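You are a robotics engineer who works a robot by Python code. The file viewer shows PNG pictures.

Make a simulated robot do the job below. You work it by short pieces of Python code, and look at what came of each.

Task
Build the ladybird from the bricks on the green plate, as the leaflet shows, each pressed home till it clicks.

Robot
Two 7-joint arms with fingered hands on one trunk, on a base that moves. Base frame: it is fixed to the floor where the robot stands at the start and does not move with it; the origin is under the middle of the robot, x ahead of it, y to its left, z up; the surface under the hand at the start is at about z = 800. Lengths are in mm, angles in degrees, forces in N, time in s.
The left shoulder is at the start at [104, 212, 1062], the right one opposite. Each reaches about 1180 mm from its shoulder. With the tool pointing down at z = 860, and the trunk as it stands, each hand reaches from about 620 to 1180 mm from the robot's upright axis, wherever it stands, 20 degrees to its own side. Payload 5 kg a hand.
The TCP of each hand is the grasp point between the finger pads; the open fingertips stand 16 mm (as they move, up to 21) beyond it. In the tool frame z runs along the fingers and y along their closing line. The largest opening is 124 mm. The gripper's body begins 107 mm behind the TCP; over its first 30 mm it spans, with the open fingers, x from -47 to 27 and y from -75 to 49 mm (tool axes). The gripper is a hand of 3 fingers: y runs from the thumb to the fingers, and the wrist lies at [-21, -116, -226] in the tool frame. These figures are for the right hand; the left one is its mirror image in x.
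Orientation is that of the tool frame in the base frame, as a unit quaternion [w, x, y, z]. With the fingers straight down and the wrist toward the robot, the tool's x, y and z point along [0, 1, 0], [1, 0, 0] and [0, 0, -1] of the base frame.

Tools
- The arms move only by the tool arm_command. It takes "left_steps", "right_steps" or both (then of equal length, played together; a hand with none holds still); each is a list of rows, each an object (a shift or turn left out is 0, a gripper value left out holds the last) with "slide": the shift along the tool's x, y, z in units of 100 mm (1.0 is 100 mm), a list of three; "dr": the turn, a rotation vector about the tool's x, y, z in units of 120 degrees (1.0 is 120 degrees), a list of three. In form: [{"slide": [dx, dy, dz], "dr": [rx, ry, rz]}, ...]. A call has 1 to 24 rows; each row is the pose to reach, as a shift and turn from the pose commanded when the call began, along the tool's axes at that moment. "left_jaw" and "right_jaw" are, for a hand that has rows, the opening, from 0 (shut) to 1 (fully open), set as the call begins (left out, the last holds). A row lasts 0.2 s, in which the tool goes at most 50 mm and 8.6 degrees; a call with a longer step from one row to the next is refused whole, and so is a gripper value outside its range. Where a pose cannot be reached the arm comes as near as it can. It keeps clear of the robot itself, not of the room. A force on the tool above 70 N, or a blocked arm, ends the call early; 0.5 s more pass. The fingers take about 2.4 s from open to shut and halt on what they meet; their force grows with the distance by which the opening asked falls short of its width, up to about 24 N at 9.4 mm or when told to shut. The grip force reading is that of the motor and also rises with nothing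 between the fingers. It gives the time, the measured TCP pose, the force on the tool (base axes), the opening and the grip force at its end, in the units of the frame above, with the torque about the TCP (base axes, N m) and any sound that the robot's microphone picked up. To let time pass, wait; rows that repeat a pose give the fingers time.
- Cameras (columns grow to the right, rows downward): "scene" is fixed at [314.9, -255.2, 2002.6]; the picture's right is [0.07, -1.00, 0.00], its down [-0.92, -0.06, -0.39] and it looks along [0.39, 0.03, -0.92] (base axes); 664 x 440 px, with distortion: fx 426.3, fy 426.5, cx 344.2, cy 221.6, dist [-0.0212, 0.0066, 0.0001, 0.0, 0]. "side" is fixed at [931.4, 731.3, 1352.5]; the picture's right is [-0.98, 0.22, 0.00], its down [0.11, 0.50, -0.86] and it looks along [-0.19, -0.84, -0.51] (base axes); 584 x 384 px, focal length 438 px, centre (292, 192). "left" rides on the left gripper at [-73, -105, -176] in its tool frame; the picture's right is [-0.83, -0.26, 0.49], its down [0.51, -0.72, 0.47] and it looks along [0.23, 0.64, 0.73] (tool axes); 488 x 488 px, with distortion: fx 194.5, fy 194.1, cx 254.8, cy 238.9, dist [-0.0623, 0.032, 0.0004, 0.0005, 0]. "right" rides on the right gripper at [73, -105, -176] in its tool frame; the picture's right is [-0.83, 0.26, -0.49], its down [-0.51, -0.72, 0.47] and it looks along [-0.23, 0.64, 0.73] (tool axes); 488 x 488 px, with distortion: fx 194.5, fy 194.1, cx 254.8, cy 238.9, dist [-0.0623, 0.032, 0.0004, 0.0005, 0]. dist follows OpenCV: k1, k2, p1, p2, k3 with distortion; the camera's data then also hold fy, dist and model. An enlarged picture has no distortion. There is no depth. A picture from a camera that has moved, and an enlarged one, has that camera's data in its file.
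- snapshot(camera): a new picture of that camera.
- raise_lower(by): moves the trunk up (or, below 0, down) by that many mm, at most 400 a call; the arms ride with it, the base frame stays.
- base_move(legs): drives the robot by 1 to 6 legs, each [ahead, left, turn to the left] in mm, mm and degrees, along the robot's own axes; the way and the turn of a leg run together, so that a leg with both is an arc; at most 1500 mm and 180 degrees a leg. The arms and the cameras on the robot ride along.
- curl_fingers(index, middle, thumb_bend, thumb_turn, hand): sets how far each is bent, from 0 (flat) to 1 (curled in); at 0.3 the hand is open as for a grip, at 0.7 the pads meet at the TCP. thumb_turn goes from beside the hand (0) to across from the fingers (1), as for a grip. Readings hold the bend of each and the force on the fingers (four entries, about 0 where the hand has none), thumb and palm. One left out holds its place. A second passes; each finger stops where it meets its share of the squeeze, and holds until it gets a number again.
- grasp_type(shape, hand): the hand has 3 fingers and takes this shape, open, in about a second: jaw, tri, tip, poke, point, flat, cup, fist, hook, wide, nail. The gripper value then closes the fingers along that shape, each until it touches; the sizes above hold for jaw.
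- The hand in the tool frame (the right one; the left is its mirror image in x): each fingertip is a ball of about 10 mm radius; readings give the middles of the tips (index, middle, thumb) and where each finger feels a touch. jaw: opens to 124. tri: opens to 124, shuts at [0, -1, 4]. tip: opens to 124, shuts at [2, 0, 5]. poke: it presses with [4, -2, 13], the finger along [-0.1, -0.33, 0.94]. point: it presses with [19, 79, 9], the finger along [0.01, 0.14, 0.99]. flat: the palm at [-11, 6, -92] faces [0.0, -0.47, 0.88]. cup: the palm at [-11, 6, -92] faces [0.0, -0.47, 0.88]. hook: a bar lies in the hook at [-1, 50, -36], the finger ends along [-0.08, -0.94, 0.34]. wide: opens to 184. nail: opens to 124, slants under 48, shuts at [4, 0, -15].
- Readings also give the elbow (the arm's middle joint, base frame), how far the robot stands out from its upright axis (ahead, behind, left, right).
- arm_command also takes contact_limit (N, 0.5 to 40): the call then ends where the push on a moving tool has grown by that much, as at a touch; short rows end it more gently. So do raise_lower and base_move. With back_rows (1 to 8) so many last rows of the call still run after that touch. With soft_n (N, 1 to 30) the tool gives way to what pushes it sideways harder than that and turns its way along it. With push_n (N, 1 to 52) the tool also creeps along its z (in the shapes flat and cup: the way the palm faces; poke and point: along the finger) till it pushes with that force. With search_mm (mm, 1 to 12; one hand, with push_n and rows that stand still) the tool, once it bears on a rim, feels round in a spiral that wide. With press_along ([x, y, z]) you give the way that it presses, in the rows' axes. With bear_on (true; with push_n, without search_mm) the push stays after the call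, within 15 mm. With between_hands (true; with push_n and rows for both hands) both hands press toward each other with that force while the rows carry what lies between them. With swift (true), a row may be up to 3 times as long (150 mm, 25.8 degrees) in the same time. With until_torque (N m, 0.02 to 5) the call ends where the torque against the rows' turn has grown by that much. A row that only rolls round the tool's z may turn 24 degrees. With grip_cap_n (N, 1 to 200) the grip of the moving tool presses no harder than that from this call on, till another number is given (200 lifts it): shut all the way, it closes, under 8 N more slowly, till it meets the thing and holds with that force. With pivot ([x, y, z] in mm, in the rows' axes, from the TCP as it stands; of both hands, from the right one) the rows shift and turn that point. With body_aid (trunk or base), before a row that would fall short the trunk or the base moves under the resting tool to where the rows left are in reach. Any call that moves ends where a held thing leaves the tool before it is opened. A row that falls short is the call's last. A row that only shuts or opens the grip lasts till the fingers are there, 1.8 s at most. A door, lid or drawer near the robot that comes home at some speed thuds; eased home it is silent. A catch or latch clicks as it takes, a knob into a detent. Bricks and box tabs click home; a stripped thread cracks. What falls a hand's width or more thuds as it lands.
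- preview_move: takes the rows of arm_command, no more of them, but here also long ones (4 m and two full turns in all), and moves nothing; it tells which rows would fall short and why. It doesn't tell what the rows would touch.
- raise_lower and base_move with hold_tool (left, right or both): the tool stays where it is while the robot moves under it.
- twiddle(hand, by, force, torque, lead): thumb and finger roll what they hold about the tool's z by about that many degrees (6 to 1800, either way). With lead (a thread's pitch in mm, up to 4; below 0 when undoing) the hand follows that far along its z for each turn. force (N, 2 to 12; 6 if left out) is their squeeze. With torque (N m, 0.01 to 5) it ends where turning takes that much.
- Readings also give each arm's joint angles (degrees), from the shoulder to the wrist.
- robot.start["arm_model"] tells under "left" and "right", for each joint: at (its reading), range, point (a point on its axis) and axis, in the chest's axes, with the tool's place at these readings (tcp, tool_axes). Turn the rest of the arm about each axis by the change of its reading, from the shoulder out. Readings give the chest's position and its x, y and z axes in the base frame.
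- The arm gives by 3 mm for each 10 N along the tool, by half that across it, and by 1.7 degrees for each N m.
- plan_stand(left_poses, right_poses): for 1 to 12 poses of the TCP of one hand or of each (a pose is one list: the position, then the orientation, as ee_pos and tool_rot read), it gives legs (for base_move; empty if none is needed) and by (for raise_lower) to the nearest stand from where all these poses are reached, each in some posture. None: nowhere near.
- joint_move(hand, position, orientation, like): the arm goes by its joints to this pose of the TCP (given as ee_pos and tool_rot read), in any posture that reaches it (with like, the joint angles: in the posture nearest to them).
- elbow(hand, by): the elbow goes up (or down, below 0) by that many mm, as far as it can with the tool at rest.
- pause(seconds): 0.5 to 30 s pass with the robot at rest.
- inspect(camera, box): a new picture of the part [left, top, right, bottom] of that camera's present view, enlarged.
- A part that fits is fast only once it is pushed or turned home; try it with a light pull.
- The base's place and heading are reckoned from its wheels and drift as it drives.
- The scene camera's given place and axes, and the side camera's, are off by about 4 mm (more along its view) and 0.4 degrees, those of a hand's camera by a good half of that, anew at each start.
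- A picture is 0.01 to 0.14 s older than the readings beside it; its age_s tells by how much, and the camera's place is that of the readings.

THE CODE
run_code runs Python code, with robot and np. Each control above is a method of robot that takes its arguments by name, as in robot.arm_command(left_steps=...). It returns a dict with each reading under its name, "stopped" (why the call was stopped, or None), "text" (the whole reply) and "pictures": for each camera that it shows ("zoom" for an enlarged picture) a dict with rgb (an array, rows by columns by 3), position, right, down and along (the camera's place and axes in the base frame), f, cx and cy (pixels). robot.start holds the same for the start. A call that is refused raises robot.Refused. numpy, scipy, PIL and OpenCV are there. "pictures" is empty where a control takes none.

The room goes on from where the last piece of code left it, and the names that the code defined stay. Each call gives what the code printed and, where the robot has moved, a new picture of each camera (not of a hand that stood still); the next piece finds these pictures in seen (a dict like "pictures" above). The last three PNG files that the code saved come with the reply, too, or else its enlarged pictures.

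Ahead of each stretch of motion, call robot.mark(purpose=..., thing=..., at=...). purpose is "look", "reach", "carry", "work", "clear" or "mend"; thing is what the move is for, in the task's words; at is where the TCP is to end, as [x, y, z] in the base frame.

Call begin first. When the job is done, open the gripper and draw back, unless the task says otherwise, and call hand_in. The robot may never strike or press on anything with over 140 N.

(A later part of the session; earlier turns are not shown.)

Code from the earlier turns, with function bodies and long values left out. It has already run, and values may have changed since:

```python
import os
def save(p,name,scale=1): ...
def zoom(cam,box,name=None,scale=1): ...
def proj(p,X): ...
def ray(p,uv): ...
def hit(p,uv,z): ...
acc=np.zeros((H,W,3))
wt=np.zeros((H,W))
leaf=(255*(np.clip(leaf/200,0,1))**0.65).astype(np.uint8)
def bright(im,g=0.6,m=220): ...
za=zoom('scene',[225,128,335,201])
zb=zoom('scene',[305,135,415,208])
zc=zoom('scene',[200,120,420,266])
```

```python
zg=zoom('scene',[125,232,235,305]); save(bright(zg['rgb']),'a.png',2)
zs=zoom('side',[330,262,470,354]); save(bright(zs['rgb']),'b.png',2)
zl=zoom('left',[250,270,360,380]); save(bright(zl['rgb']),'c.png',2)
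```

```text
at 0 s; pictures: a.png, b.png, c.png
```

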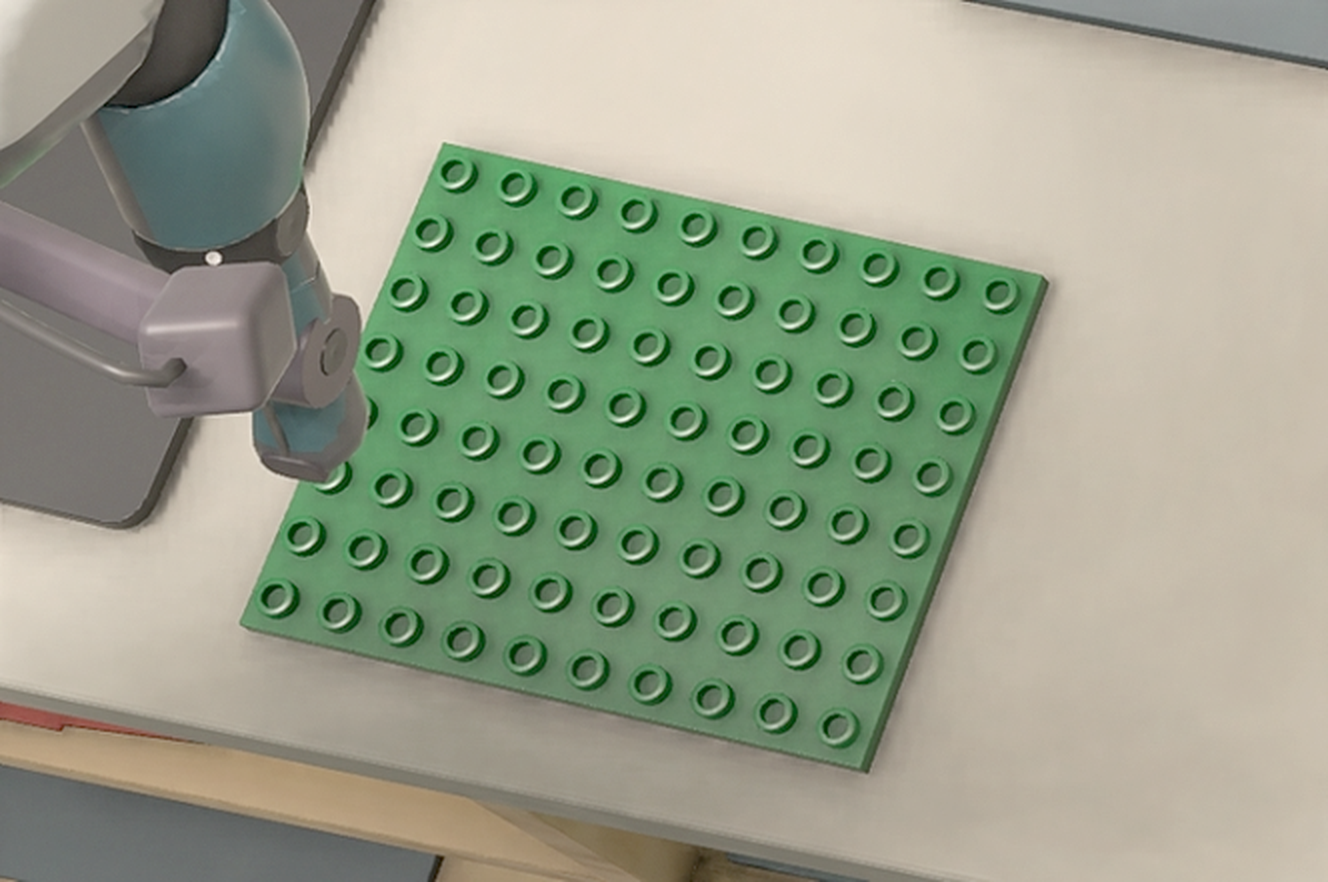

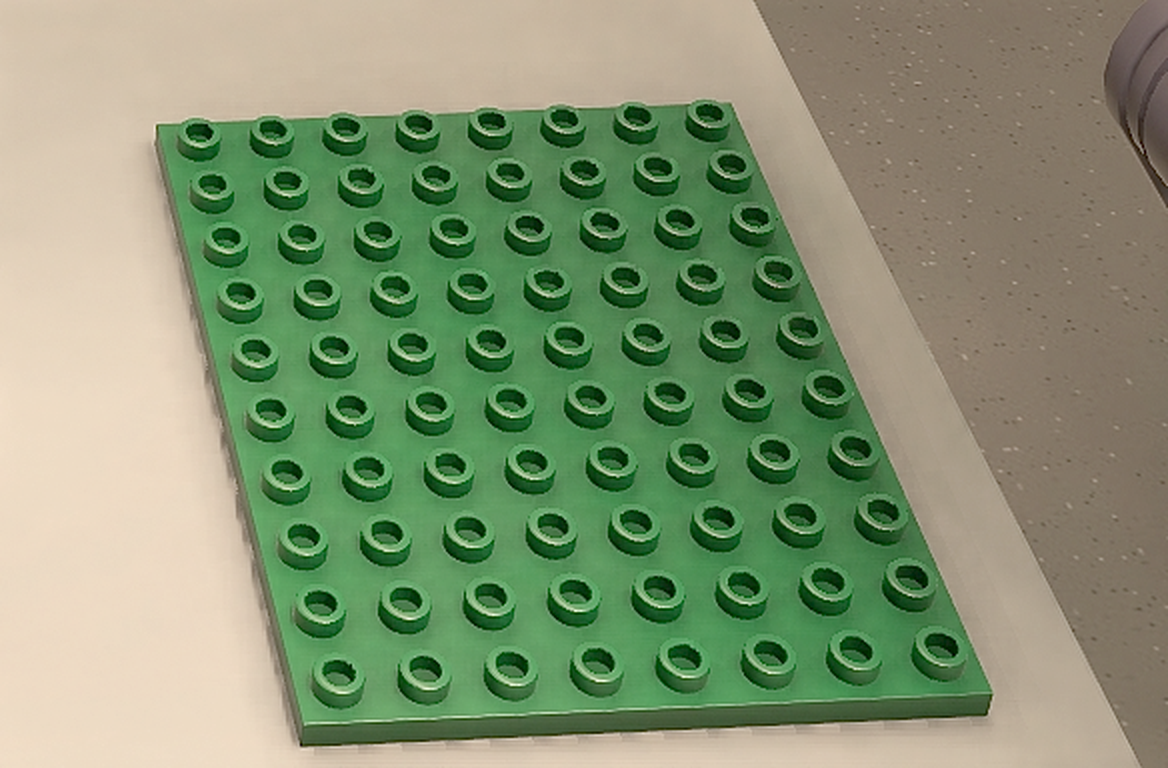

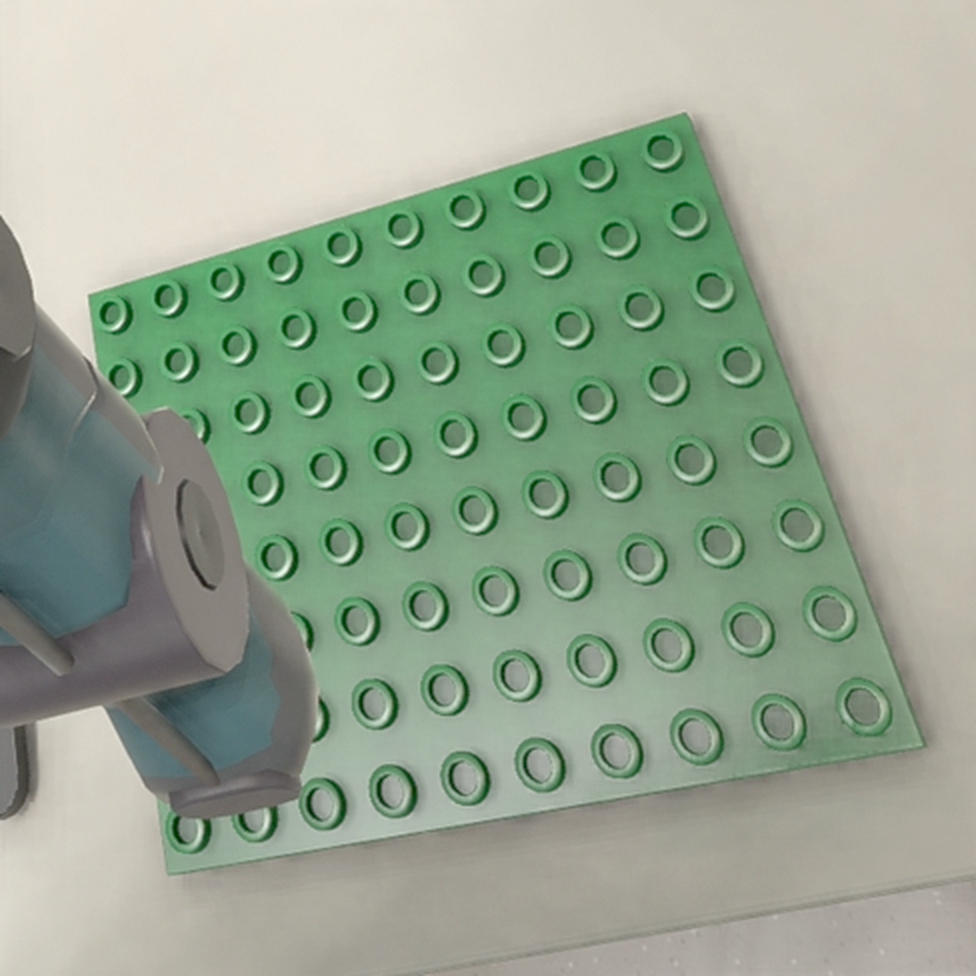

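```python
def tri(obs):
    A=np.zeros((3,3));b=np.zeros(3)
    for p,uv in obs:
        d=ray(p,np.array(uv,float)); M=np.eye(3)-np.outer(d,d); A+=M; b+=M@p['position']
    X=np.linalg.solve(A,b)
    return X,[np.linalg.norm(np.cross(ray(p,np.array(uv,float)),X-p['position'])) for p,uv in obs]
np.set_printoptions(precision=2,suppress=True,linewidth=160)
h2=lambda u,v:((u+0.5)/2-0.5,(v+0.5)/2-0.5)
C={'FL':[(443,143),(303,725),(89,295)],'FR':[(1043,276),(156,125),(686,113)],'NR':[(865,771),(731,102),(924,745)],'NL':[(240,626),(992,694),(167,874)]}
XX={}
for k,v in C.items():
    X,e=tri([(p,h2(*uv)) for p,uv in zip([zg,zs,zl],v)]); XX[k]=X; print(k,X,np.array(e))
    print('   ',[hit(p,np.array(h2(*uv)),806.4) for p,uv in zip([zg,zs,zl],v)])
print(np.linalg.norm(XX['FL']-XX['FR']),np.linalg.norm(XX['NR']-XX['FR']))
for z_ in [zg,zs,zl]: print({k:v for k,v in z_.items() if k!='rgb'})
import scipy; print(scipy.__version__, os.cpu_count())
```

```text
FL [722.22 320.46 808.54] [6.84 2.8  4.56]
    [array([715.73, 320.95, 806.4 ]), array([723.96, 317.69, 806.4 ]), array([728.02, 323.01, 806.4 ])]
FR [696.8  164.75 809.61] [6.21 3.37 4.06]
    [array([691.32, 164.78, 806.4 ]), array([697.81, 158.74, 806.4 ]), array([701.57, 167.13, 806.4 ])]
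NR [572.08 184.47 808.5 ] [6.47 2.45 5.99]
    [array([566.04, 183.4 , 806.4 ]), array([570.88, 179.24, 806.4 ]), array([577.33, 187.74, 806.4 ])]
NL [597.56 341.05 807.64] [7.   1.83 6.05]
    [array([590.68, 340.41, 806.4 ]), array([597.81, 338.59, 806.4 ]), array([603.47, 344.11, 806.4 ])]
157.7662378576382 126.27813712978721
{'position': array([ 314.9, -255.2, 2002.6]), 'right': array([ 0.07, -1.  ,  0.  ]), 'down': array([-0.92, -0.06, -0.39]), 'along': array([ 0.39,  0.03, -0.92]), 'f': 2547.3, 'cx': 1317.4, 'cy': -61.4, 'age_s': 0.038}
{'position': array([ 931.4,  731.3, 1352.5]), 'right': array([-0.98,  0.22,  0.  ]), 'down': array([ 0.11,  0.5 , -0.86]), 'along': array([-0.19, -0.84, -0.51]), 'f': 1826.0, 'cx': -158.5, 'cy': -291.9, 'age_s': 0.032}
{'position': array([ 558.3,  155.9, 1200.3]), 'right': array([-0.26, -0.83, -0.49]), 'down': array([-0.72,  0.51, -0.47]), 'along': array([ 0.64,  0.23, -0.73]), 'f': 830.1, 'cx': 23.5, 'cy': -133.3, 'age_s': 0.051}
1.16.1 2
at 0 s; pictures: none, as the robot has not moved
```

```python
za=zoom('side',[320,125,470,225]); save(bright(za['rgb']),'a.png',2)
zb=zoom('side',[275,25,375,95]); save(bright(zb['rgb']),'b.png',2)
zc=zoom('right',[200,180,400,380]); save(bright(zc['rgb']),'c.png',2)
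```

```text
at 0 s; pictures: a.png, b.png, c.png
```

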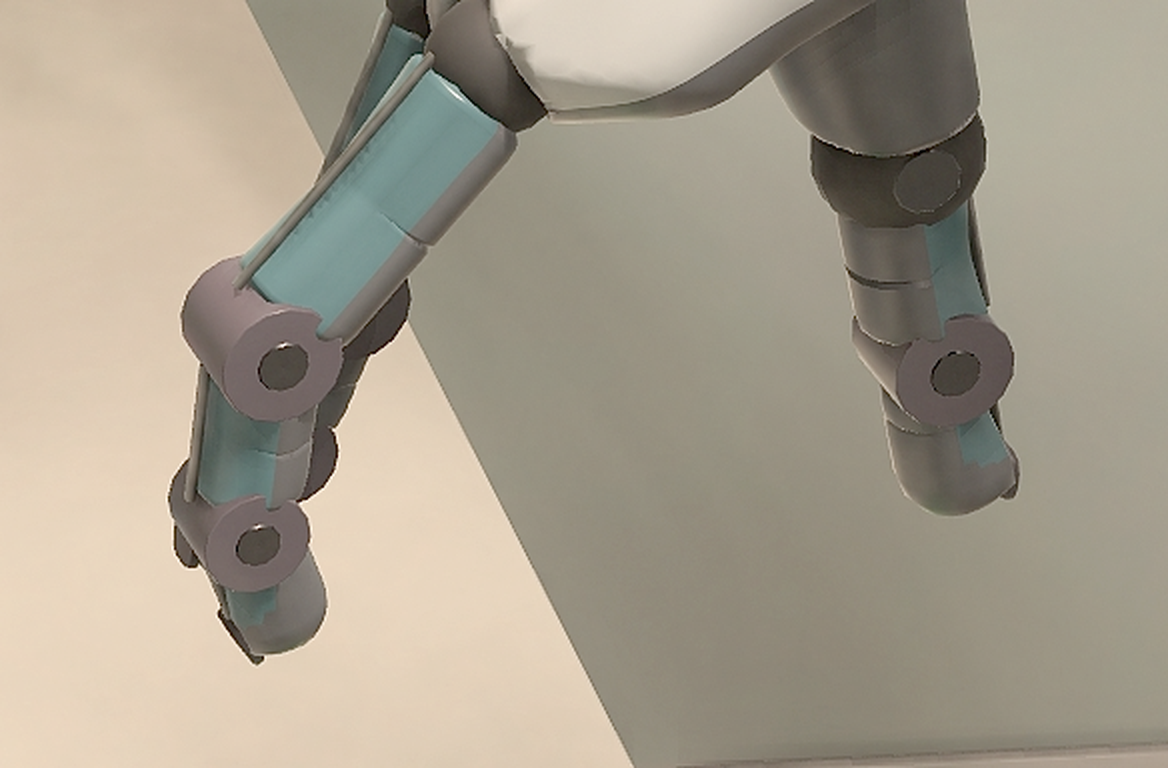

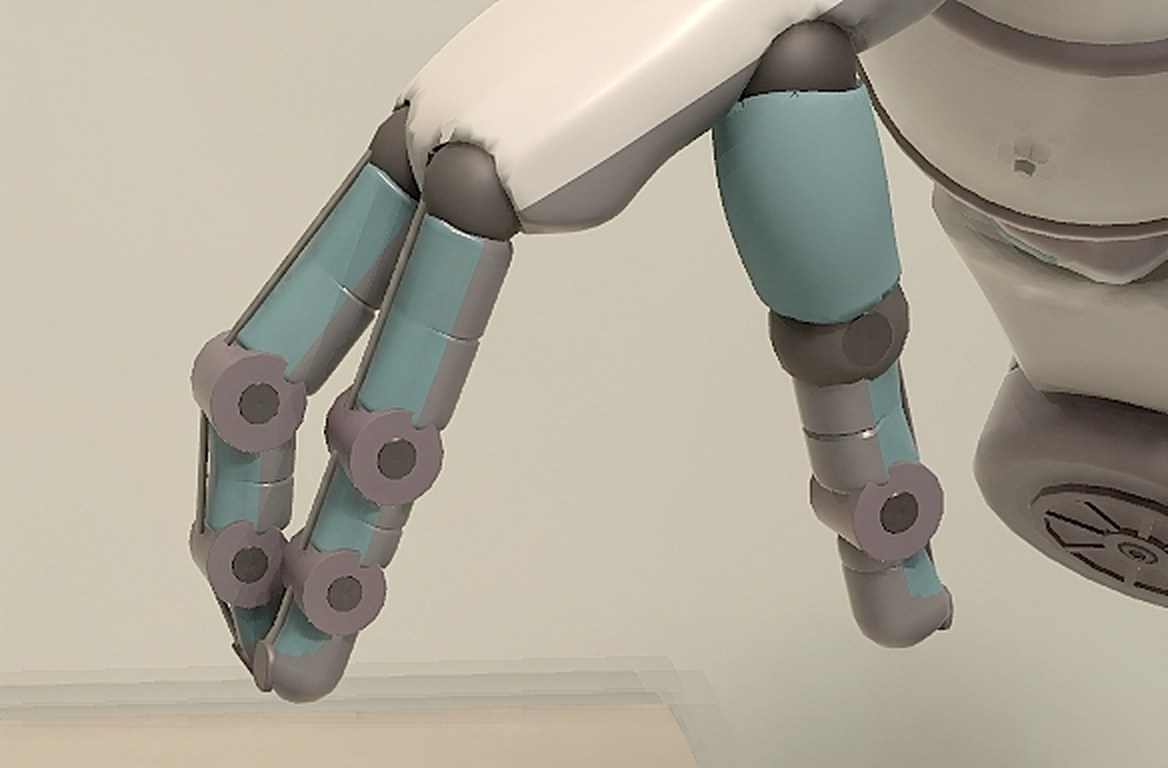

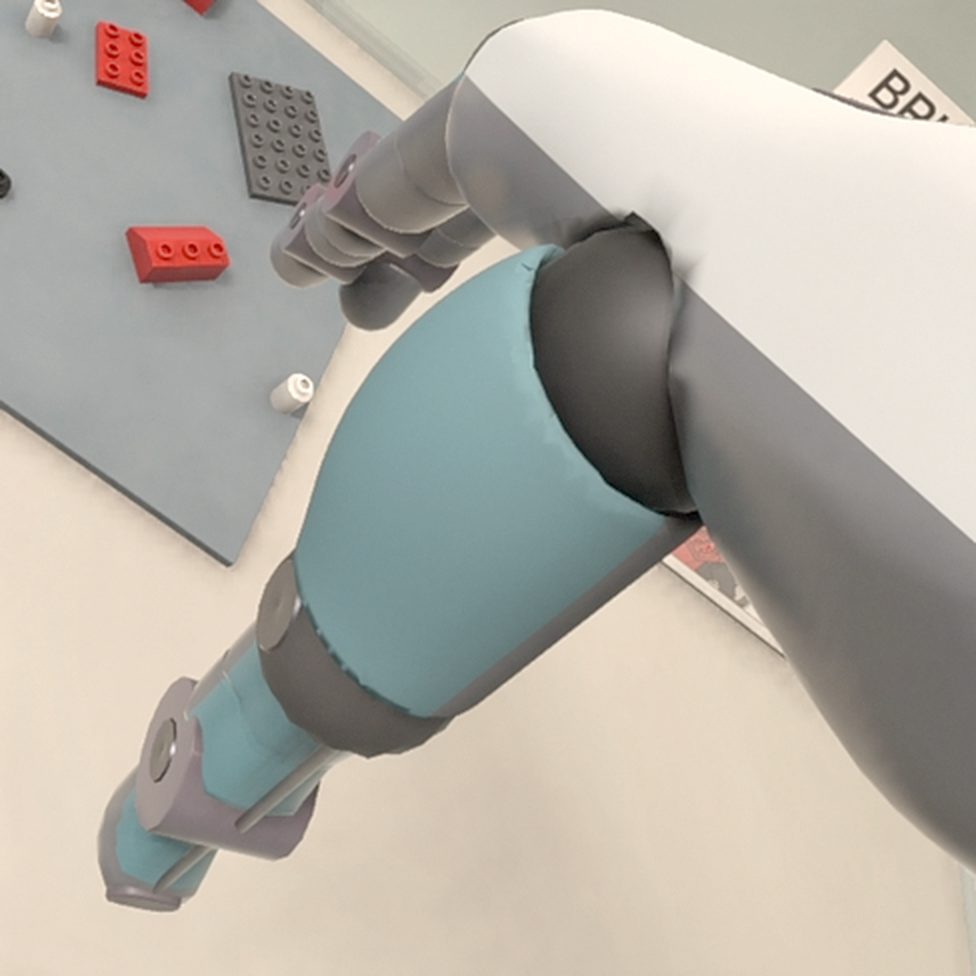

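```python
src=r'''
import numpy as np, cv2
from scipy.spatial.transform import Rotation as Rot
from scipy.ndimage import map_coordinates, gaussian_filter
from scipy.optimize import least_squares
DIM=dict(P=16.0,gap=0.1,H=19.2,h=6.4,lip=3.4,sr=4.8,sh=3.4,ir=3.0,rr=7.8)
TYPES={'green':('box',10,8,'h'),'gray':('box',4,6,'h'),'rb':('box',3,2,'H'),'rp':('box',3,2,'h'),
 's22':('slope',2,2,'H'),'s32':('slope',3,2,'H'),'s23':('slope',2,3,'H'),'w':('cyl',1,1,'H'),'d':('cyl',1,1,'h')}
def circ(c,r,z,n):
    a=(np.arange(n)+.5)*2*np.pi/n
    return np.c_[c[0]+r*np.cos(a),c[1]+r*np.sin(a),np.full(n,z)],np.c_[-np.sin(a),np.cos(a),np.zeros(n)]
def model(t,D=None):
    D=D or DIM
    kind,nx,ny,hk=TYPES[t]; P=D['P']; H=D[hk]; a=nx*P/2-D['gap']; b=ny*P/2-D['gap']
    pts=[];tan=[];kd=[];planes=None;cyls=[]
    def seg(p,q,n,k):
        p=np.array(p,float);q=np.array(q,float); s=((np.arange(n)+.5)/n*0.9+0.05)[:,None]
        pts.append(p+(q-p)*s); tan.append(np.tile((q-p)/np.linalg.norm(q-p),(n,1))); kd.extend([k]*n)
    if kind=='box':
        prof=[(-b,0),(b,0),(b,H),(-b,H)]; ns=[ny*6,3 if hk=='h' else 7,ny*6,3 if hk=='h' else 7]
        studs=[((i-(nx-1)/2)*P,(j-(ny-1)/2)*P) for i in range(nx) for j in range(ny)]
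    elif kind=='slope':
        prof=[(-b,0),(b,0),(b,H),(ny*P/2-P,H),(-b,D['lip'])]; ns=[ny*6,7,6,(ny-1)*8,1]
        studs=[((i-(nx-1)/2)*P,(ny-1)/2*P) for i in range(nx)]
    else:
        prof=None; studs=[(0,0)]
    if prof:
        planes=[(1,0,0,a),(-1,0,0,a)]
        for k,(y,z) in enumerate(prof):
            y2,z2=prof[(k+1)%len(prof)]
            seg((-a,y,z),(a,y,z),nx*6,'bot' if z==0 else 'top')
            for s in(-1,1): seg((s*a,y,z),(s*a,y2,z2),ns[k],'bot' if z==0 and z2==0 else 'top')
            n=np.array([z2-z,-(y2-y)]); n=n/np.linalg.norm(n); planes.append((0,n[0],n[1],n[0]*y+n[1]*z))
        planes=np.array(planes,float)
    else:
        for z,k in((0,'bot'),(H,'top')):
            p,tt=circ((0,0),D['rr'],z,32); pts.append(p);tan.append(tt);kd.extend([k]*32)
        cyls.append((0,0,D['rr'],0,H))
    for c in studs:
        for r,z,k,n in((D['sr'],H+D['sh'],'so',12),(D['ir'],H+D['sh'],'si',8),(D['sr'],H,'sb',12)):
            p,tt=circ(c,r,z,n); pts.append(p);tan.append(tt);kd.extend([k]*n)
        cyls.append((c[0],c[1],D['sr'],H,H+D['sh']))
    return dict(pts=np.vstack(pts),tan=np.vstack(tan),kd=np.array(kd),planes=planes,cyls=np.array(cyls,float),studs=np.array(studs),H=H,a=a,b=b,rad=np.hypot(a,b)+H)
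MOD={}
def remodel():
    for t in TYPES: MOD[t]=model(t)
remodel()
def Rz(a):
    a=np.radians(a); return np.array([[np.cos(a),-np.sin(a),0],[np.sin(a),np.cos(a),0],[0,0,1]])
def poseRt(p):
    R=Rz(p[3])
    if len(p)>4: R=Rot.from_rotvec(np.radians([p[4],p[5],0])).as_matrix()@R
    return R,np.array(p[:3],float)
def blocked(X,C,t,R,T,eps=0.12):
    """segments X->C blocked by the object?"""
    m=MOD[t]; o=(X-T)@R; d=(C-T)@R-o; d/=np.linalg.norm(d,axis=1,keepdims=True)
    out=np.zeros(len(X),bool)
    s=np.maximum(-(o*d).sum(1),0); near=np.linalg.norm(o+d*s[:,None],axis=1)<m['rad']+4
    if not near.any(): return out
    o=o[near];d=d[near]; b=np.zeros(len(o),bool)
    if m['planes'] is not None:
        N=m['planes'][:,:3]; num=(m['planes'][:,3]-eps)-o@N.T; den=d@N.T; den[np.abs(den)<1e-9]=1e-9
        tt=num/den; t0=np.where(den<0,tt,-1e9).max(1); t1=np.where(den>0,tt,1e9).min(1)
        b|=(np.maximum(t0,0)<t1)
    A=d[:,0]**2+d[:,1]**2+1e-12; dz=np.where(np.abs(d[:,2])<1e-9,1e-9,d[:,2])
    for cx,cy,r,z0,z1 in m['cyls']:
        ox=o[:,0]-cx;oy=o[:,1]-cy; B=ox*d[:,0]+oy*d[:,1]; Cc=ox*ox+oy*oy-(r-eps)**2; di=B*B-A*Cc
        sq=np.sqrt(np.maximum(di,0)); ta=(-B-sq)/A; tb=(-B+sq)/A
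        za=(z0-o[:,2])/dz; zb=(z1-eps-o[:,2])/dz
        b|=(di>0)&(np.maximum(np.maximum(ta,np.minimum(za,zb)),0)<np.minimum(tb,np.maximum(za,zb)))
    out[near]=b; return out
def caps_block(X,C,caps):
    out=np.zeros(len(X),bool); d=C-X; L=np.linalg.norm(d,axis=1); d=d/L[:,None]
    for c,r in caps:
        s=np.clip(((c-X)*d).sum(1),0,L); out|=np.linalg.norm(X+d*s[:,None]-c,axis=1)<r
    return out
def pr(cam,X):
    q=(X-cam['C'])@cam['R']; return np.stack([cam['f']*q[...,0]/q[...,2]+cam['cx'],cam['f']*q[...,1]/q[...,2]+cam['cy']],-1)
def samples(cam,name,objs,shape,caps=(),kinds=None):
    t,p=objs[name]; m=MOD[t]; R,T=poseRt(p)
    L=m['pts'];Tn=m['tan'];kd=m['kd'];idx=np.arange(len(L))
    if TYPES[t][0]=='cyl':
        v=(cam['C']-T)@R; s=np.array([-v[1],v[0],0]);s/=np.linalg.norm(s); zz=np.linspace(.15,.85,8 if t=='w' else 3)*m['H']
        E=np.array([sg*s*DIM['rr']+[0,0,z] for sg in(-1,1) for z in zz])
        L=np.vstack([L,E]);Tn=np.vstack([Tn,np.tile([0,0,1.],(len(E),1))]);kd=np.r_[kd,['top']*len(E)];idx=np.r_[idx,[-1]*len(E)]
    X=L@R.T+T; uv=pr(cam,X)
    ok=(uv[:,0]>6)&(uv[:,1]>6)&(uv[:,0]<shape[1]-7)&(uv[:,1]<shape[0]-7)&(((X-cam['C'])@cam['R'][:,2])>10)
    if kinds: ok&=np.isin(kd,kinds)
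    for n2,(t2,p2) in objs.items():
        if not ok.any(): break
        R2,T2=poseRt(p2); i=np.where(ok)[0]; ok[i[blocked(X[i],cam['C'],t2,R2,T2)]]=False
    if len(caps) and ok.any():
        i=np.where(ok)[0]; ok[i[caps_block(X[i],cam['C'],caps)]]=False
    L,Tn,kd,X,uv,idx=L[ok],Tn[ok],kd[ok],X[ok],uv[ok],idx[ok]
    tg=pr(cam,X+0.1*Tn@R.T)-uv; tg/=np.linalg.norm(tg,axis=1,keepdims=True)+1e-12
    return dict(L=L,kd=kd,uv=uv,tg=tg,n=np.c_[-tg[:,1],tg[:,0]],idx=idx)
def prep(rgb):
    g=(rgb.astype(np.float32)/255)**0.75*255
    return cv2.GaussianBlur(g,(0,0),0.6)
def find(img,S,rng,thr=2.5):
    if len(S['uv'])==0: return dict(L=S['L'],uv=S['uv'],n=S['n'],kd=S['kd'],w=np.zeros(0),idx=S['idx'])
    s=np.arange(-rng-1,rng+1.01,0.5)
    prof=0
    for o in(-1.2,0,1.2):
        q=(S['uv'][:,None]+S['n'][:,None]*s[None,:,None]+S['tg'][:,None]*o).astype(np.float32)
        prof=prof+cv2.remap(img,q[...,0],q[...,1],cv2.INTER_CUBIC,borderMode=cv2.BORDER_REPLICATE)/3
    g=np.sqrt(((prof[:,2:]-prof[:,:-2])**2).mean(2)); s=s[1:-1]
    pk=(g[:,1:-1]>=g[:,:-2])&(g[:,1:-1]>g[:,2:])
    sc=np.where(pk,g[:,1:-1],0)*np.exp(-0.5*(s[1:-1]/(0.8*rng))**2)
    k=sc.argmax(1)+1; r=np.arange(len(k)); a,b,c=g[r,k-1],g[r,k],g[r,k+1]
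    off=s[k]+0.5*np.clip(0.5*(a-c)/(a-2*b+c-1e-9),-.5,.5)
    ok=(sc.max(1)>0)&(b>thr)
    return dict(L=S['L'][ok],uv=(S['uv']+S['n']*off[:,None])[ok],n=S['n'][ok],kd=S['kd'][ok],w=np.clip(b[ok]/12,0.3,1),idx=S['idx'][ok])
def overlay(rgb,cam,objs,names=None,sc=2,caps=(),g=0.6,kinds=('top','bot','so')):
    im=(255*(np.clip(rgb/220,0,1))**g).astype(np.uint8); im=cv2.resize(im,None,fx=sc,fy=sc,interpolation=cv2.INTER_CUBIC)
    for n in (names or objs):
        S=samples(cam,n,objs,rgb.shape,caps,kinds)
        for u in S['uv']:
            q=((u+.5)*sc-.5)*16; cv2.circle(im,(int(q[0]),int(q[1])),16,(255,255,0),-1,cv2.LINE_AA,4)
    return im
'''
open('vis.py','w').write(src); exec(src)
def rawcam(p):
    R=np.c_[p['right'],p['down'],p['along']]; u,_,vt=np.linalg.svd(R)
    return dict(C=np.array(p['position'],float),R=u@vt,f=p['f'],cx=p['cx'],cy=p['cy'])
zc=zoom('scene',[200,120,420,266])
ZM=802.
def st(uvs,t): return hit(zc,np.array([h2(*u) for u in uvs]),ZM+MOD[t]['H']+3.4)
def slope(uvs,t,front_px):
    S=st(uvs,t); c=S.mean(0); ax=S[-1]-S[0]; ax/=np.linalg.norm(ax); yb=np.array([-ax[1],ax[0],0])
    f=st([np.mean(uvs,0)+front_px],t)[0]-c
    if yb@f>0: ax=-ax; yb=-yb
    c=c-yb*MOD[t]['studs'][0][1]
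    return [t,np.array([c[0],c[1],ZM,np.degrees(np.arctan2(ax[1],ax[0]))])]
def boxp(uvs,t):  # first two along local x
    S=st(uvs,t); c=S.mean(0); ax=S[1]-S[0]+S[2]-S[3]
    return [t,np.array([c[0],c[1],ZM,np.degrees(np.arctan2(ax[1],ax[0]))])]
def cylp(uv,t): c=st([uv],t)[0]; return [t,np.array([c[0],c[1],ZM,0])]
O={}
O['S1']=slope([(333,261),(363,253)],'s22',(0,20)); O['S2']=slope([(631,250),(656,261)],'s22',(-10,20))
O['S3']=slope([(830,239),(831,264)],'s22',(-20,0)); O['S4']=slope([(625,382),(633,408)],'s22',(20,0))
O['S5']=slope([(446,438),(468,456)],'s22',(15,-15)); O['S6']=slope([(593,480),(608,504)],'s22',(20,-10))
O['K']=slope([(662,146),(680,165)],'s23',(-15,15)); O['R22']=slope([(927,216),(921,241)],'s22',(-20,0))
O['Ra']=slope([(511,281),(501,306),(490,331)],'s32',(-20,-5)); O['Rb']=slope([(998,623),(1024,607),(1049,591)],'s32',(-10,-15))
O['G1']=boxp([(1013,341),(1094,308),(1161,429),(1079,464)],'gray'); O['G2']=boxp([(232,655),(247,567),(404,579),(387,666)],'gray')
O['RB']=boxp([(334,371),(384,399),(367,423),(316,396)],'rb')
O['P1']=boxp([(875,374),(896,426),(867,435),(846,384)],'rp'); O['P2']=boxp([(688,557),(739,523),(758,546),(707,581)],'rp')
for n,uv in dict(D1=(233,112),D2=(526,664),D3=(817,635),D4=(799,748)).items(): O[n]=cylp(uv,'d')
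O['W1']=cylp((775,409),'w'); O['W2']=cylp((1190,691),'w')
cg=np.array([hit(zg,np.array(h2(*C[k][0])),806.4) for k in ['FL','FR','NR','NL']]); ax=cg[1]-cg[0]+cg[2]-cg[3]
O['green']=['green',np.array([*cg.mean(0)[:2],800,np.degrees(np.arctan2(ax[1],ax[0]))])]
for k,v in O.items(): print(k,v)
save(overlay(zc['rgb'],rawcam(zc),O),'a.png')
zs2=zoom('side',[105,135,325,280]); save(overlay(zs2['rgb'],rawcam(zs2),O),'b.png')
```

```text
S1 ['s22', array([996.07,  67.2 , 802.  , -68.56])]
S2 ['s22', array([1007.71,  -83.19,  802.  , -112.67])]
S3 ['s22', array([1023.43, -177.22,  802.  , -173.77])]
S4 ['s22', array([934.27, -94.83, 802.  ,  21.1 ])]
S5 ['s22', array([901.78,  -7.2 , 802.  ,  53.04])]
S6 ['s22', array([879.47, -85.27, 802.  ,  35.05])]
K ['s23', array([1067.26,  -83.13,  802.  , -136.23])]
R22 ['s22', array([1042.99, -225.97,  802.  ,  171.78])]
Ra ['s32', array([981.28,  -6.67, 802.  , 166.69])]
Rb ['s32', array([ 832.08, -291.86,  802.  ,  127.81])]
G1 ['gray', array([ 960.38, -324.44,  802.  ,  -61.21])]
G2 ['gray', array([801.93,  58.03, 802.  ,  -0.87])]
RB ['rb', array([ 920.29,   56.57,  802.  , -116.46])]
P1 ['rp', array([ 941.  , -212.39,  802.  , -156.21])]
P2 ['rp', array([ 851.58, -142.87,  802.  ,  -49.02])]
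D1 ['d', array([1098.31,  150.5 ,  802.  ,    0.  ])]
D2 ['d', array([783.34, -50.05, 802.  ,   0.  ])]
D3 ['d', array([ 808.92, -194.18,  802.  ,    0.  ])]
D4 ['d', array([ 748.04, -189.91,  802.  ,    0.  ])]
W1 ['w', array([ 928.37, -163.53,  802.  ,    0.  ])]
W2 ['w', array([ 786.26, -380.57,  802.  ,    0.  ])]
green ['green', array([640.94, 252.38, 800.  , -98.9 ])]
at 0 s; pictures: a.png, b.png
```

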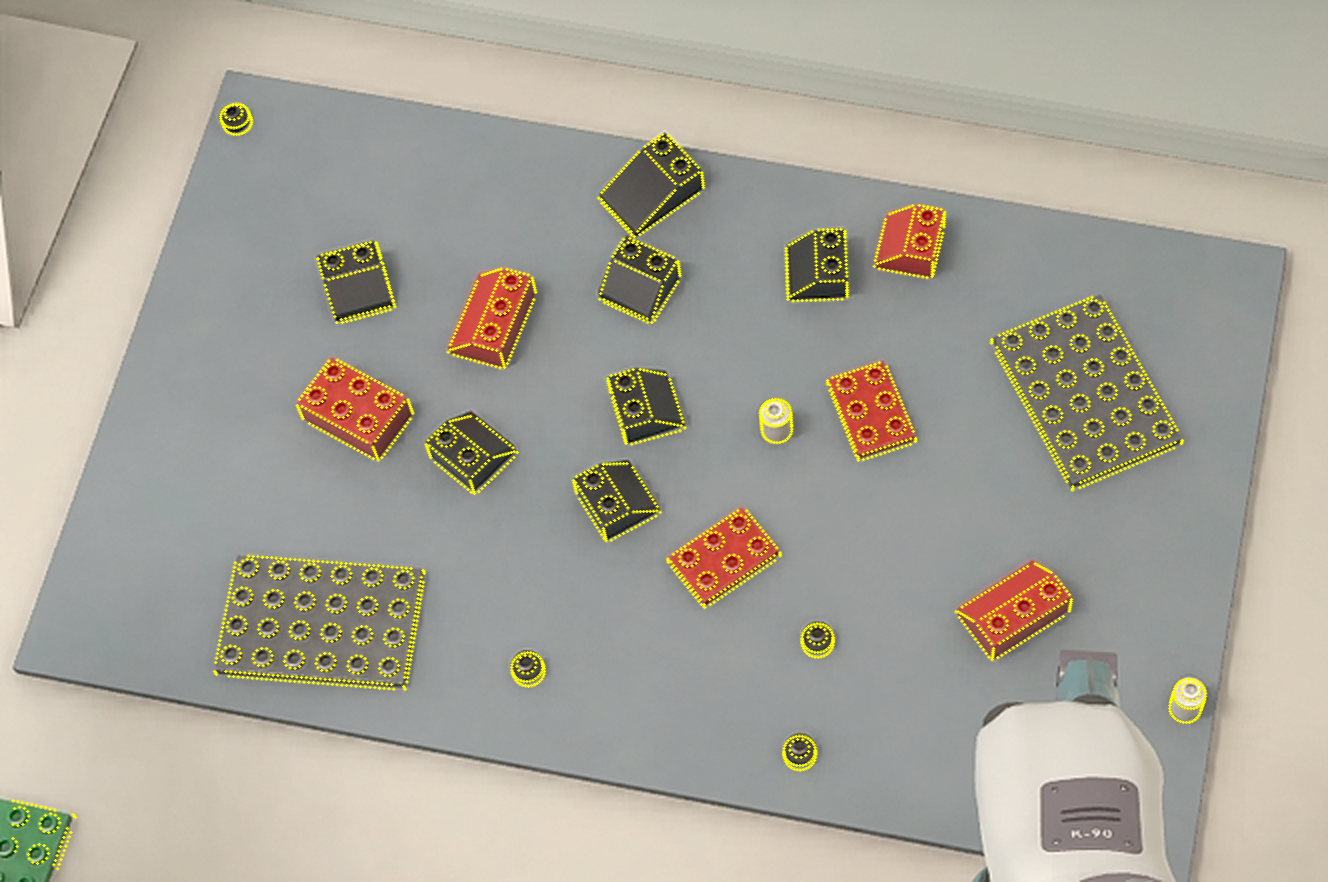

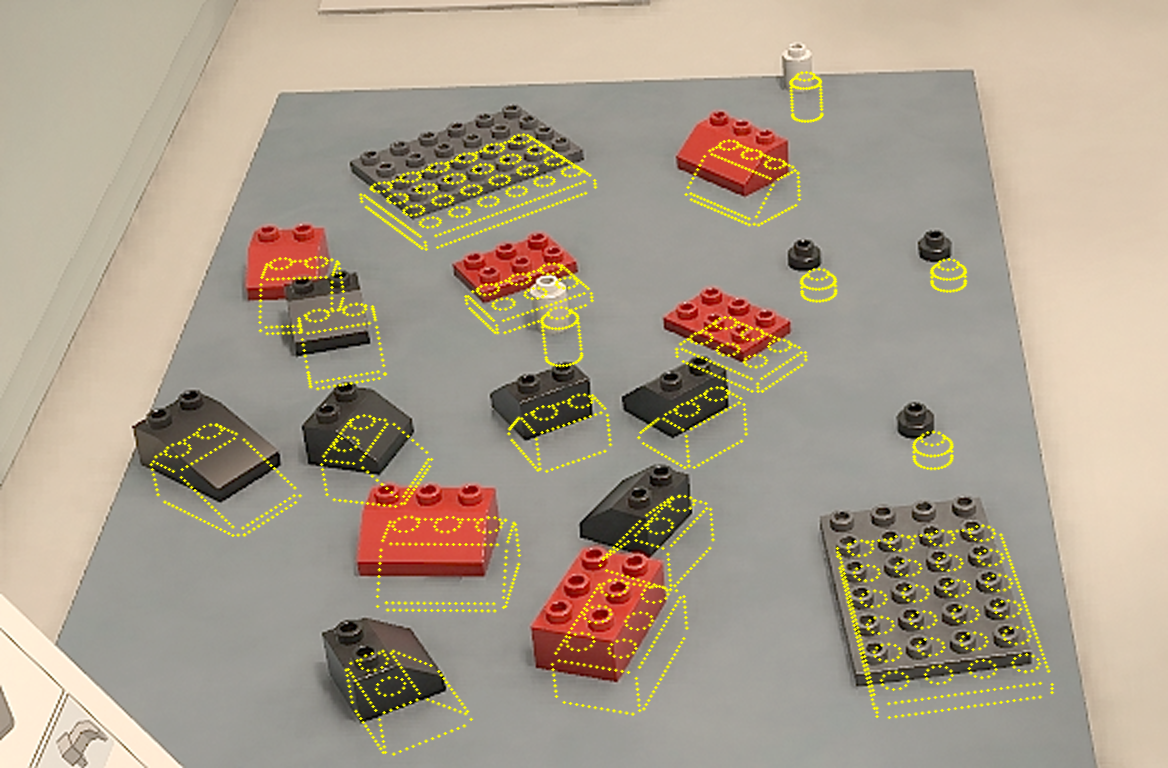

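```python
zl2=zoom('left',[260,50,488,278]); save(bright(zl2['rgb']),'a.png',2)
zr2=zoom('right',[50,70,280,300]); save(bright(zr2['rgb']),'b.png',2)
save(bright(zs2['rgb']),'c.png',2)
```

```text
at 0 s; pictures: a.png, b.png, c.png
```

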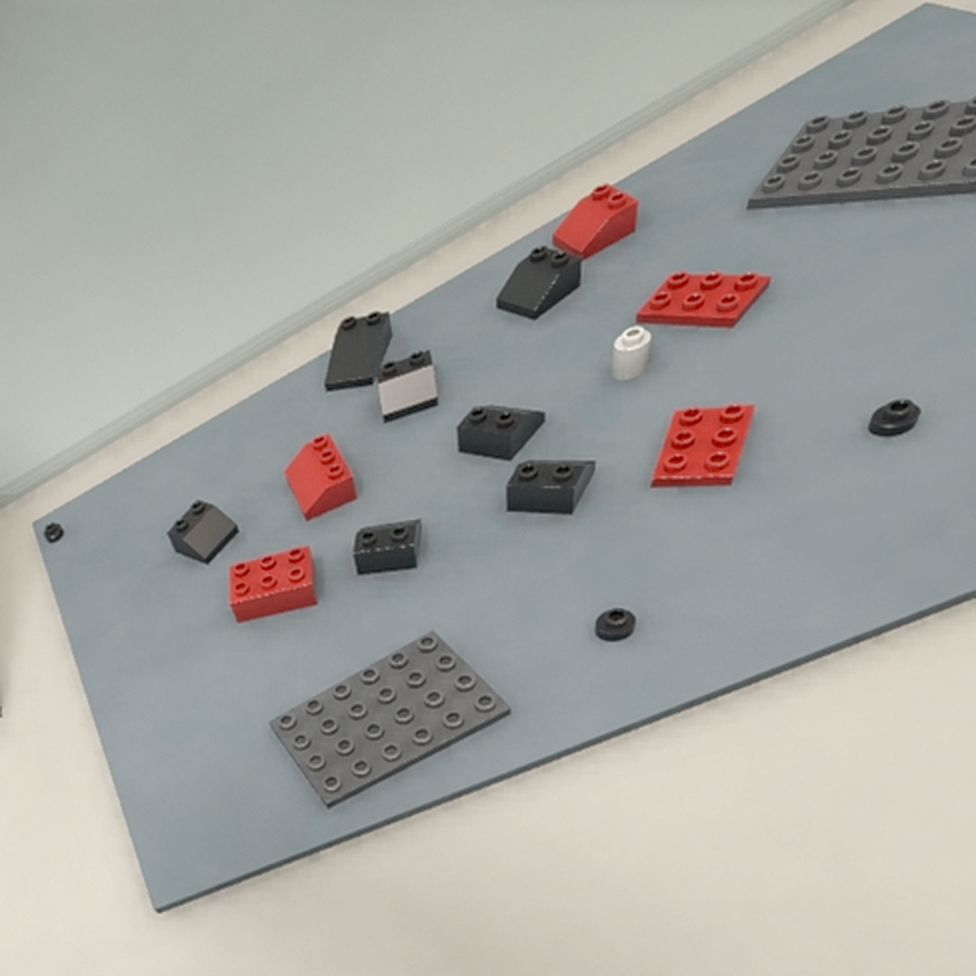

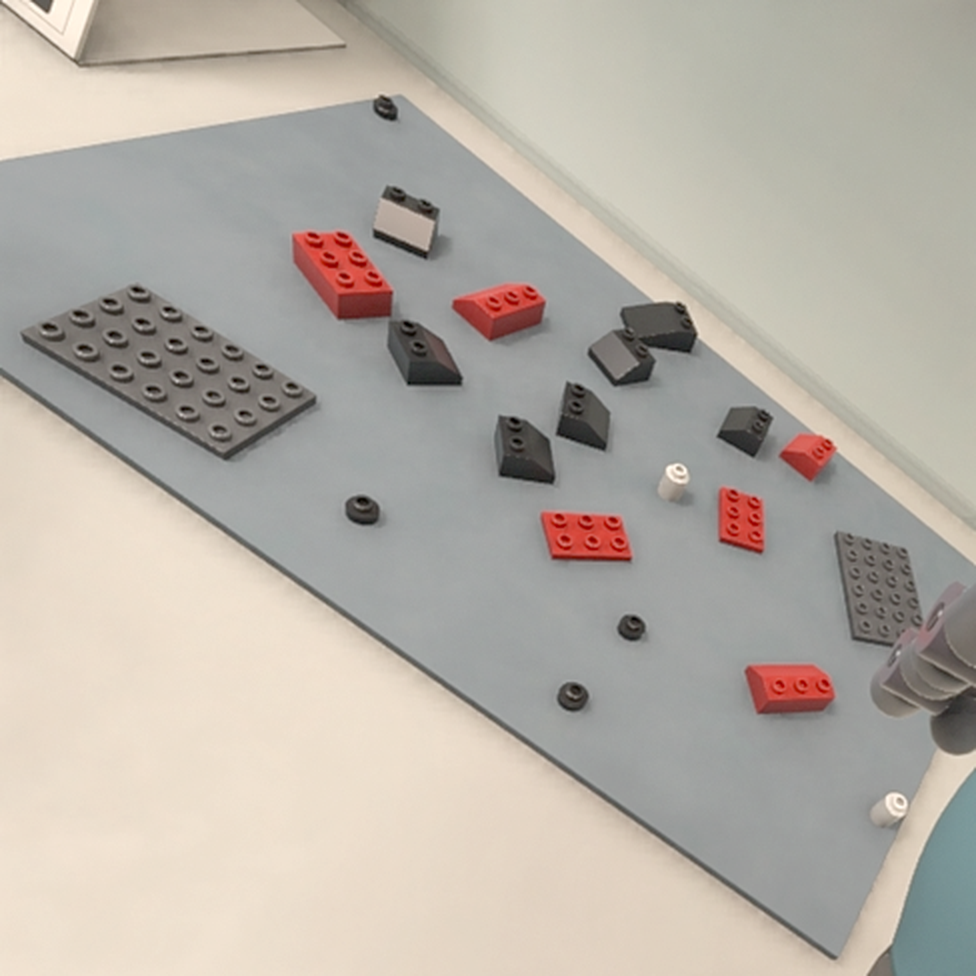

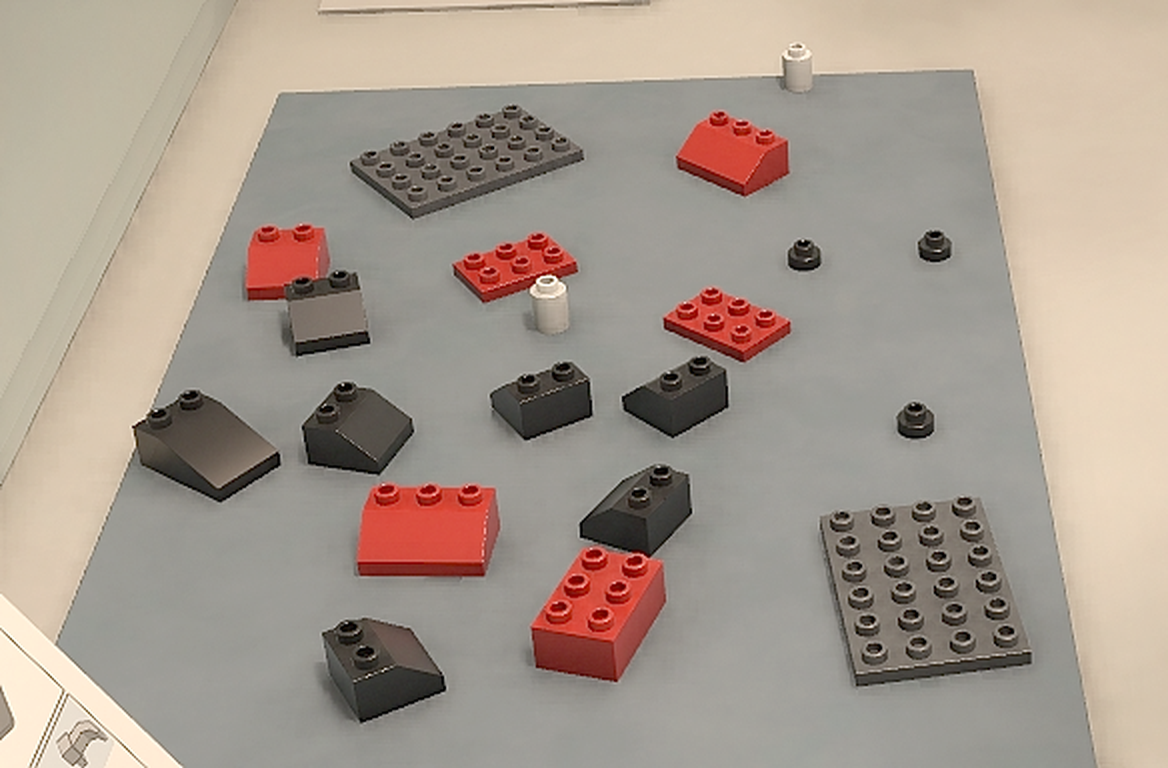

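```python
CAL={k:np.zeros(6) for k in ['scene','side','left','right']}
PRI={'scene':np.array([.4,.4,.4,4,4,8]),'side':np.array([.4,.4,.4,4,4,8]),'left':np.array([.25,.25,.25,2.4,2.4,4]),'right':np.array([.25,.25,.25,2.4,2.4,4])}
def corr(raw,c):
    return dict(raw,C=raw['C']+raw['R']@c[3:6],R=raw['R']@Rot.from_rotvec(np.radians(c[:3])).as_matrix())
T={ # name: height above base, {view: px}
'W1':(22.6,{'c':(775,409),'s':(547,281),'l':(633,333),'r':(677,469)}),
'W2':(22.6,{'c':(1190,691),'s':(796,47),'r':(897,800)}),
'D1':(9.8,{'c':(233,112),'l':(52,527),'r':(384,100)}),
'D2':(9.8,{'c':(526,664),'s':(915,407),'l':(617,616),'r':(362,502)}),
'D3':(9.8,{'c':(817,635),'s':(803,244),'l':(900,405),'r':(633,621)}),
'D4':(9.8,{'c':(799,748),'s':(935,235),'r':(574,690)}),
'G2a':(9.8,{'c':(232,655),'s':(1006,632),'l':(331,782),'r':(48,328)}),
'G2b':(9.8,{'c':(404,579),'s':(841,517),'l':(427,642),'r':(292,386)}),
'G1a':(9.8,{'c':(1013,341),'s':(417,191),'l':(773,182),'r':(849,538)}),
'R22':(22.6,{'c':(927,216),'s':(267,231),'l':(601,189),'r':(829,441)}),
'S1':(22.6,{'c':(333,261),'s':(365,652),'l':(181,524),'r':(396,190)}),
}
VW={'c':('scene',zc),'s':('side',zs2),'l':('left',zl2),'r':('right',zr2),'gc':('scene',zg),'gs':('side',zs),'gl':('left',zl)}
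for k,v in C.items(): T[k]=(None,dict(zip(['gc','gs','gl'],v)))
names=list(T); X0=np.array([tri([(VW[v][1],h2(*uv)) for v,uv in T[n][1].items()])[0] for n in names]); print(X0)
RAW={v:rawcam(VW[v][1]) for v in VW}
def res(x):
    cal=dict(zip(CAL,x[:24].reshape(4,6))); zm,zgp=x[24:26]; xy=x[26:].reshape(-1,2); r=[]
    cams={v:corr(RAW[v],cal[VW[v][0]]) for v in VW}
    for n,q in zip(names,xy):
        X=np.r_[q,zgp if T[n][0] is None else zm+T[n][0]]
        for v,uv in T[n][1].items(): r+=list((pr(cams[v],X)-h2(*uv))/0.5)
    for k in cal: r+=list(cal[k]/PRI[k])
    return np.array(r)
s=least_squares(res,np.r_[np.zeros(24),805,806,X0[:,:2].ravel()],loss='soft_l1')
print(s.x[:24].reshape(4,6),s.x[24:26],np.sqrt(np.mean(s.fun[:-24]**2))); xy=s.x[26:].reshape(-1,2); print(xy)
print(np.linalg.norm(xy[-4]-xy[-3]),np.linalg.norm(xy[-2]-xy[-3]))
```

```text
[[ 928.45 -165.15  834.2 ]
 [ 784.93 -381.56  837.68]
 [1093.63  145.24  825.21]
 [ 786.08  -51.81  821.52]
 [ 810.99 -195.75  821.27]
 [ 748.45 -192.86  823.65]
 [ 781.34   95.61  821.51]
 [ 828.05   15.28  821.46]
 [ 984.49 -287.    820.74]
 [1049.88 -237.94  834.49]
 [1002.81   74.64  834.54]
 [ 722.22  320.46  808.54]
 [ 696.8   164.75  809.61]
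 [ 572.08  184.47  808.5 ]
 [ 597.56  341.05  807.64]]
[[-0.05  0.19  0.41 -0.48 -5.26 -6.1 ]
 [-0.33  0.13  0.    0.32  0.13  4.02]
 [-0.09  0.13 -0.14  1.29  0.69 -5.08]
 [-0.15  0.04 -0.09 -0.86 -0.77  2.45]] [808.5  806.03] 0.6421049752207076
[[ 929.4  -168.  ]
 [ 786.82 -384.01]
 [1102.98  144.8 ]
 [ 787.03  -53.62]
 [ 811.42 -198.22]
 [ 750.49 -193.31]
 [ 782.77   94.7 ]
 [ 829.32   13.69]
 [ 985.24 -289.66]
 [1051.13 -241.05]
 [1005.19   72.8 ]
 [ 723.93  321.37]
 [ 697.95  164.54]
 [ 572.48  184.95]
 [ 598.6   342.26]]
158.97260676503473 127.11892114455131
at 0 s; pictures: none, as the robot has not moved
```

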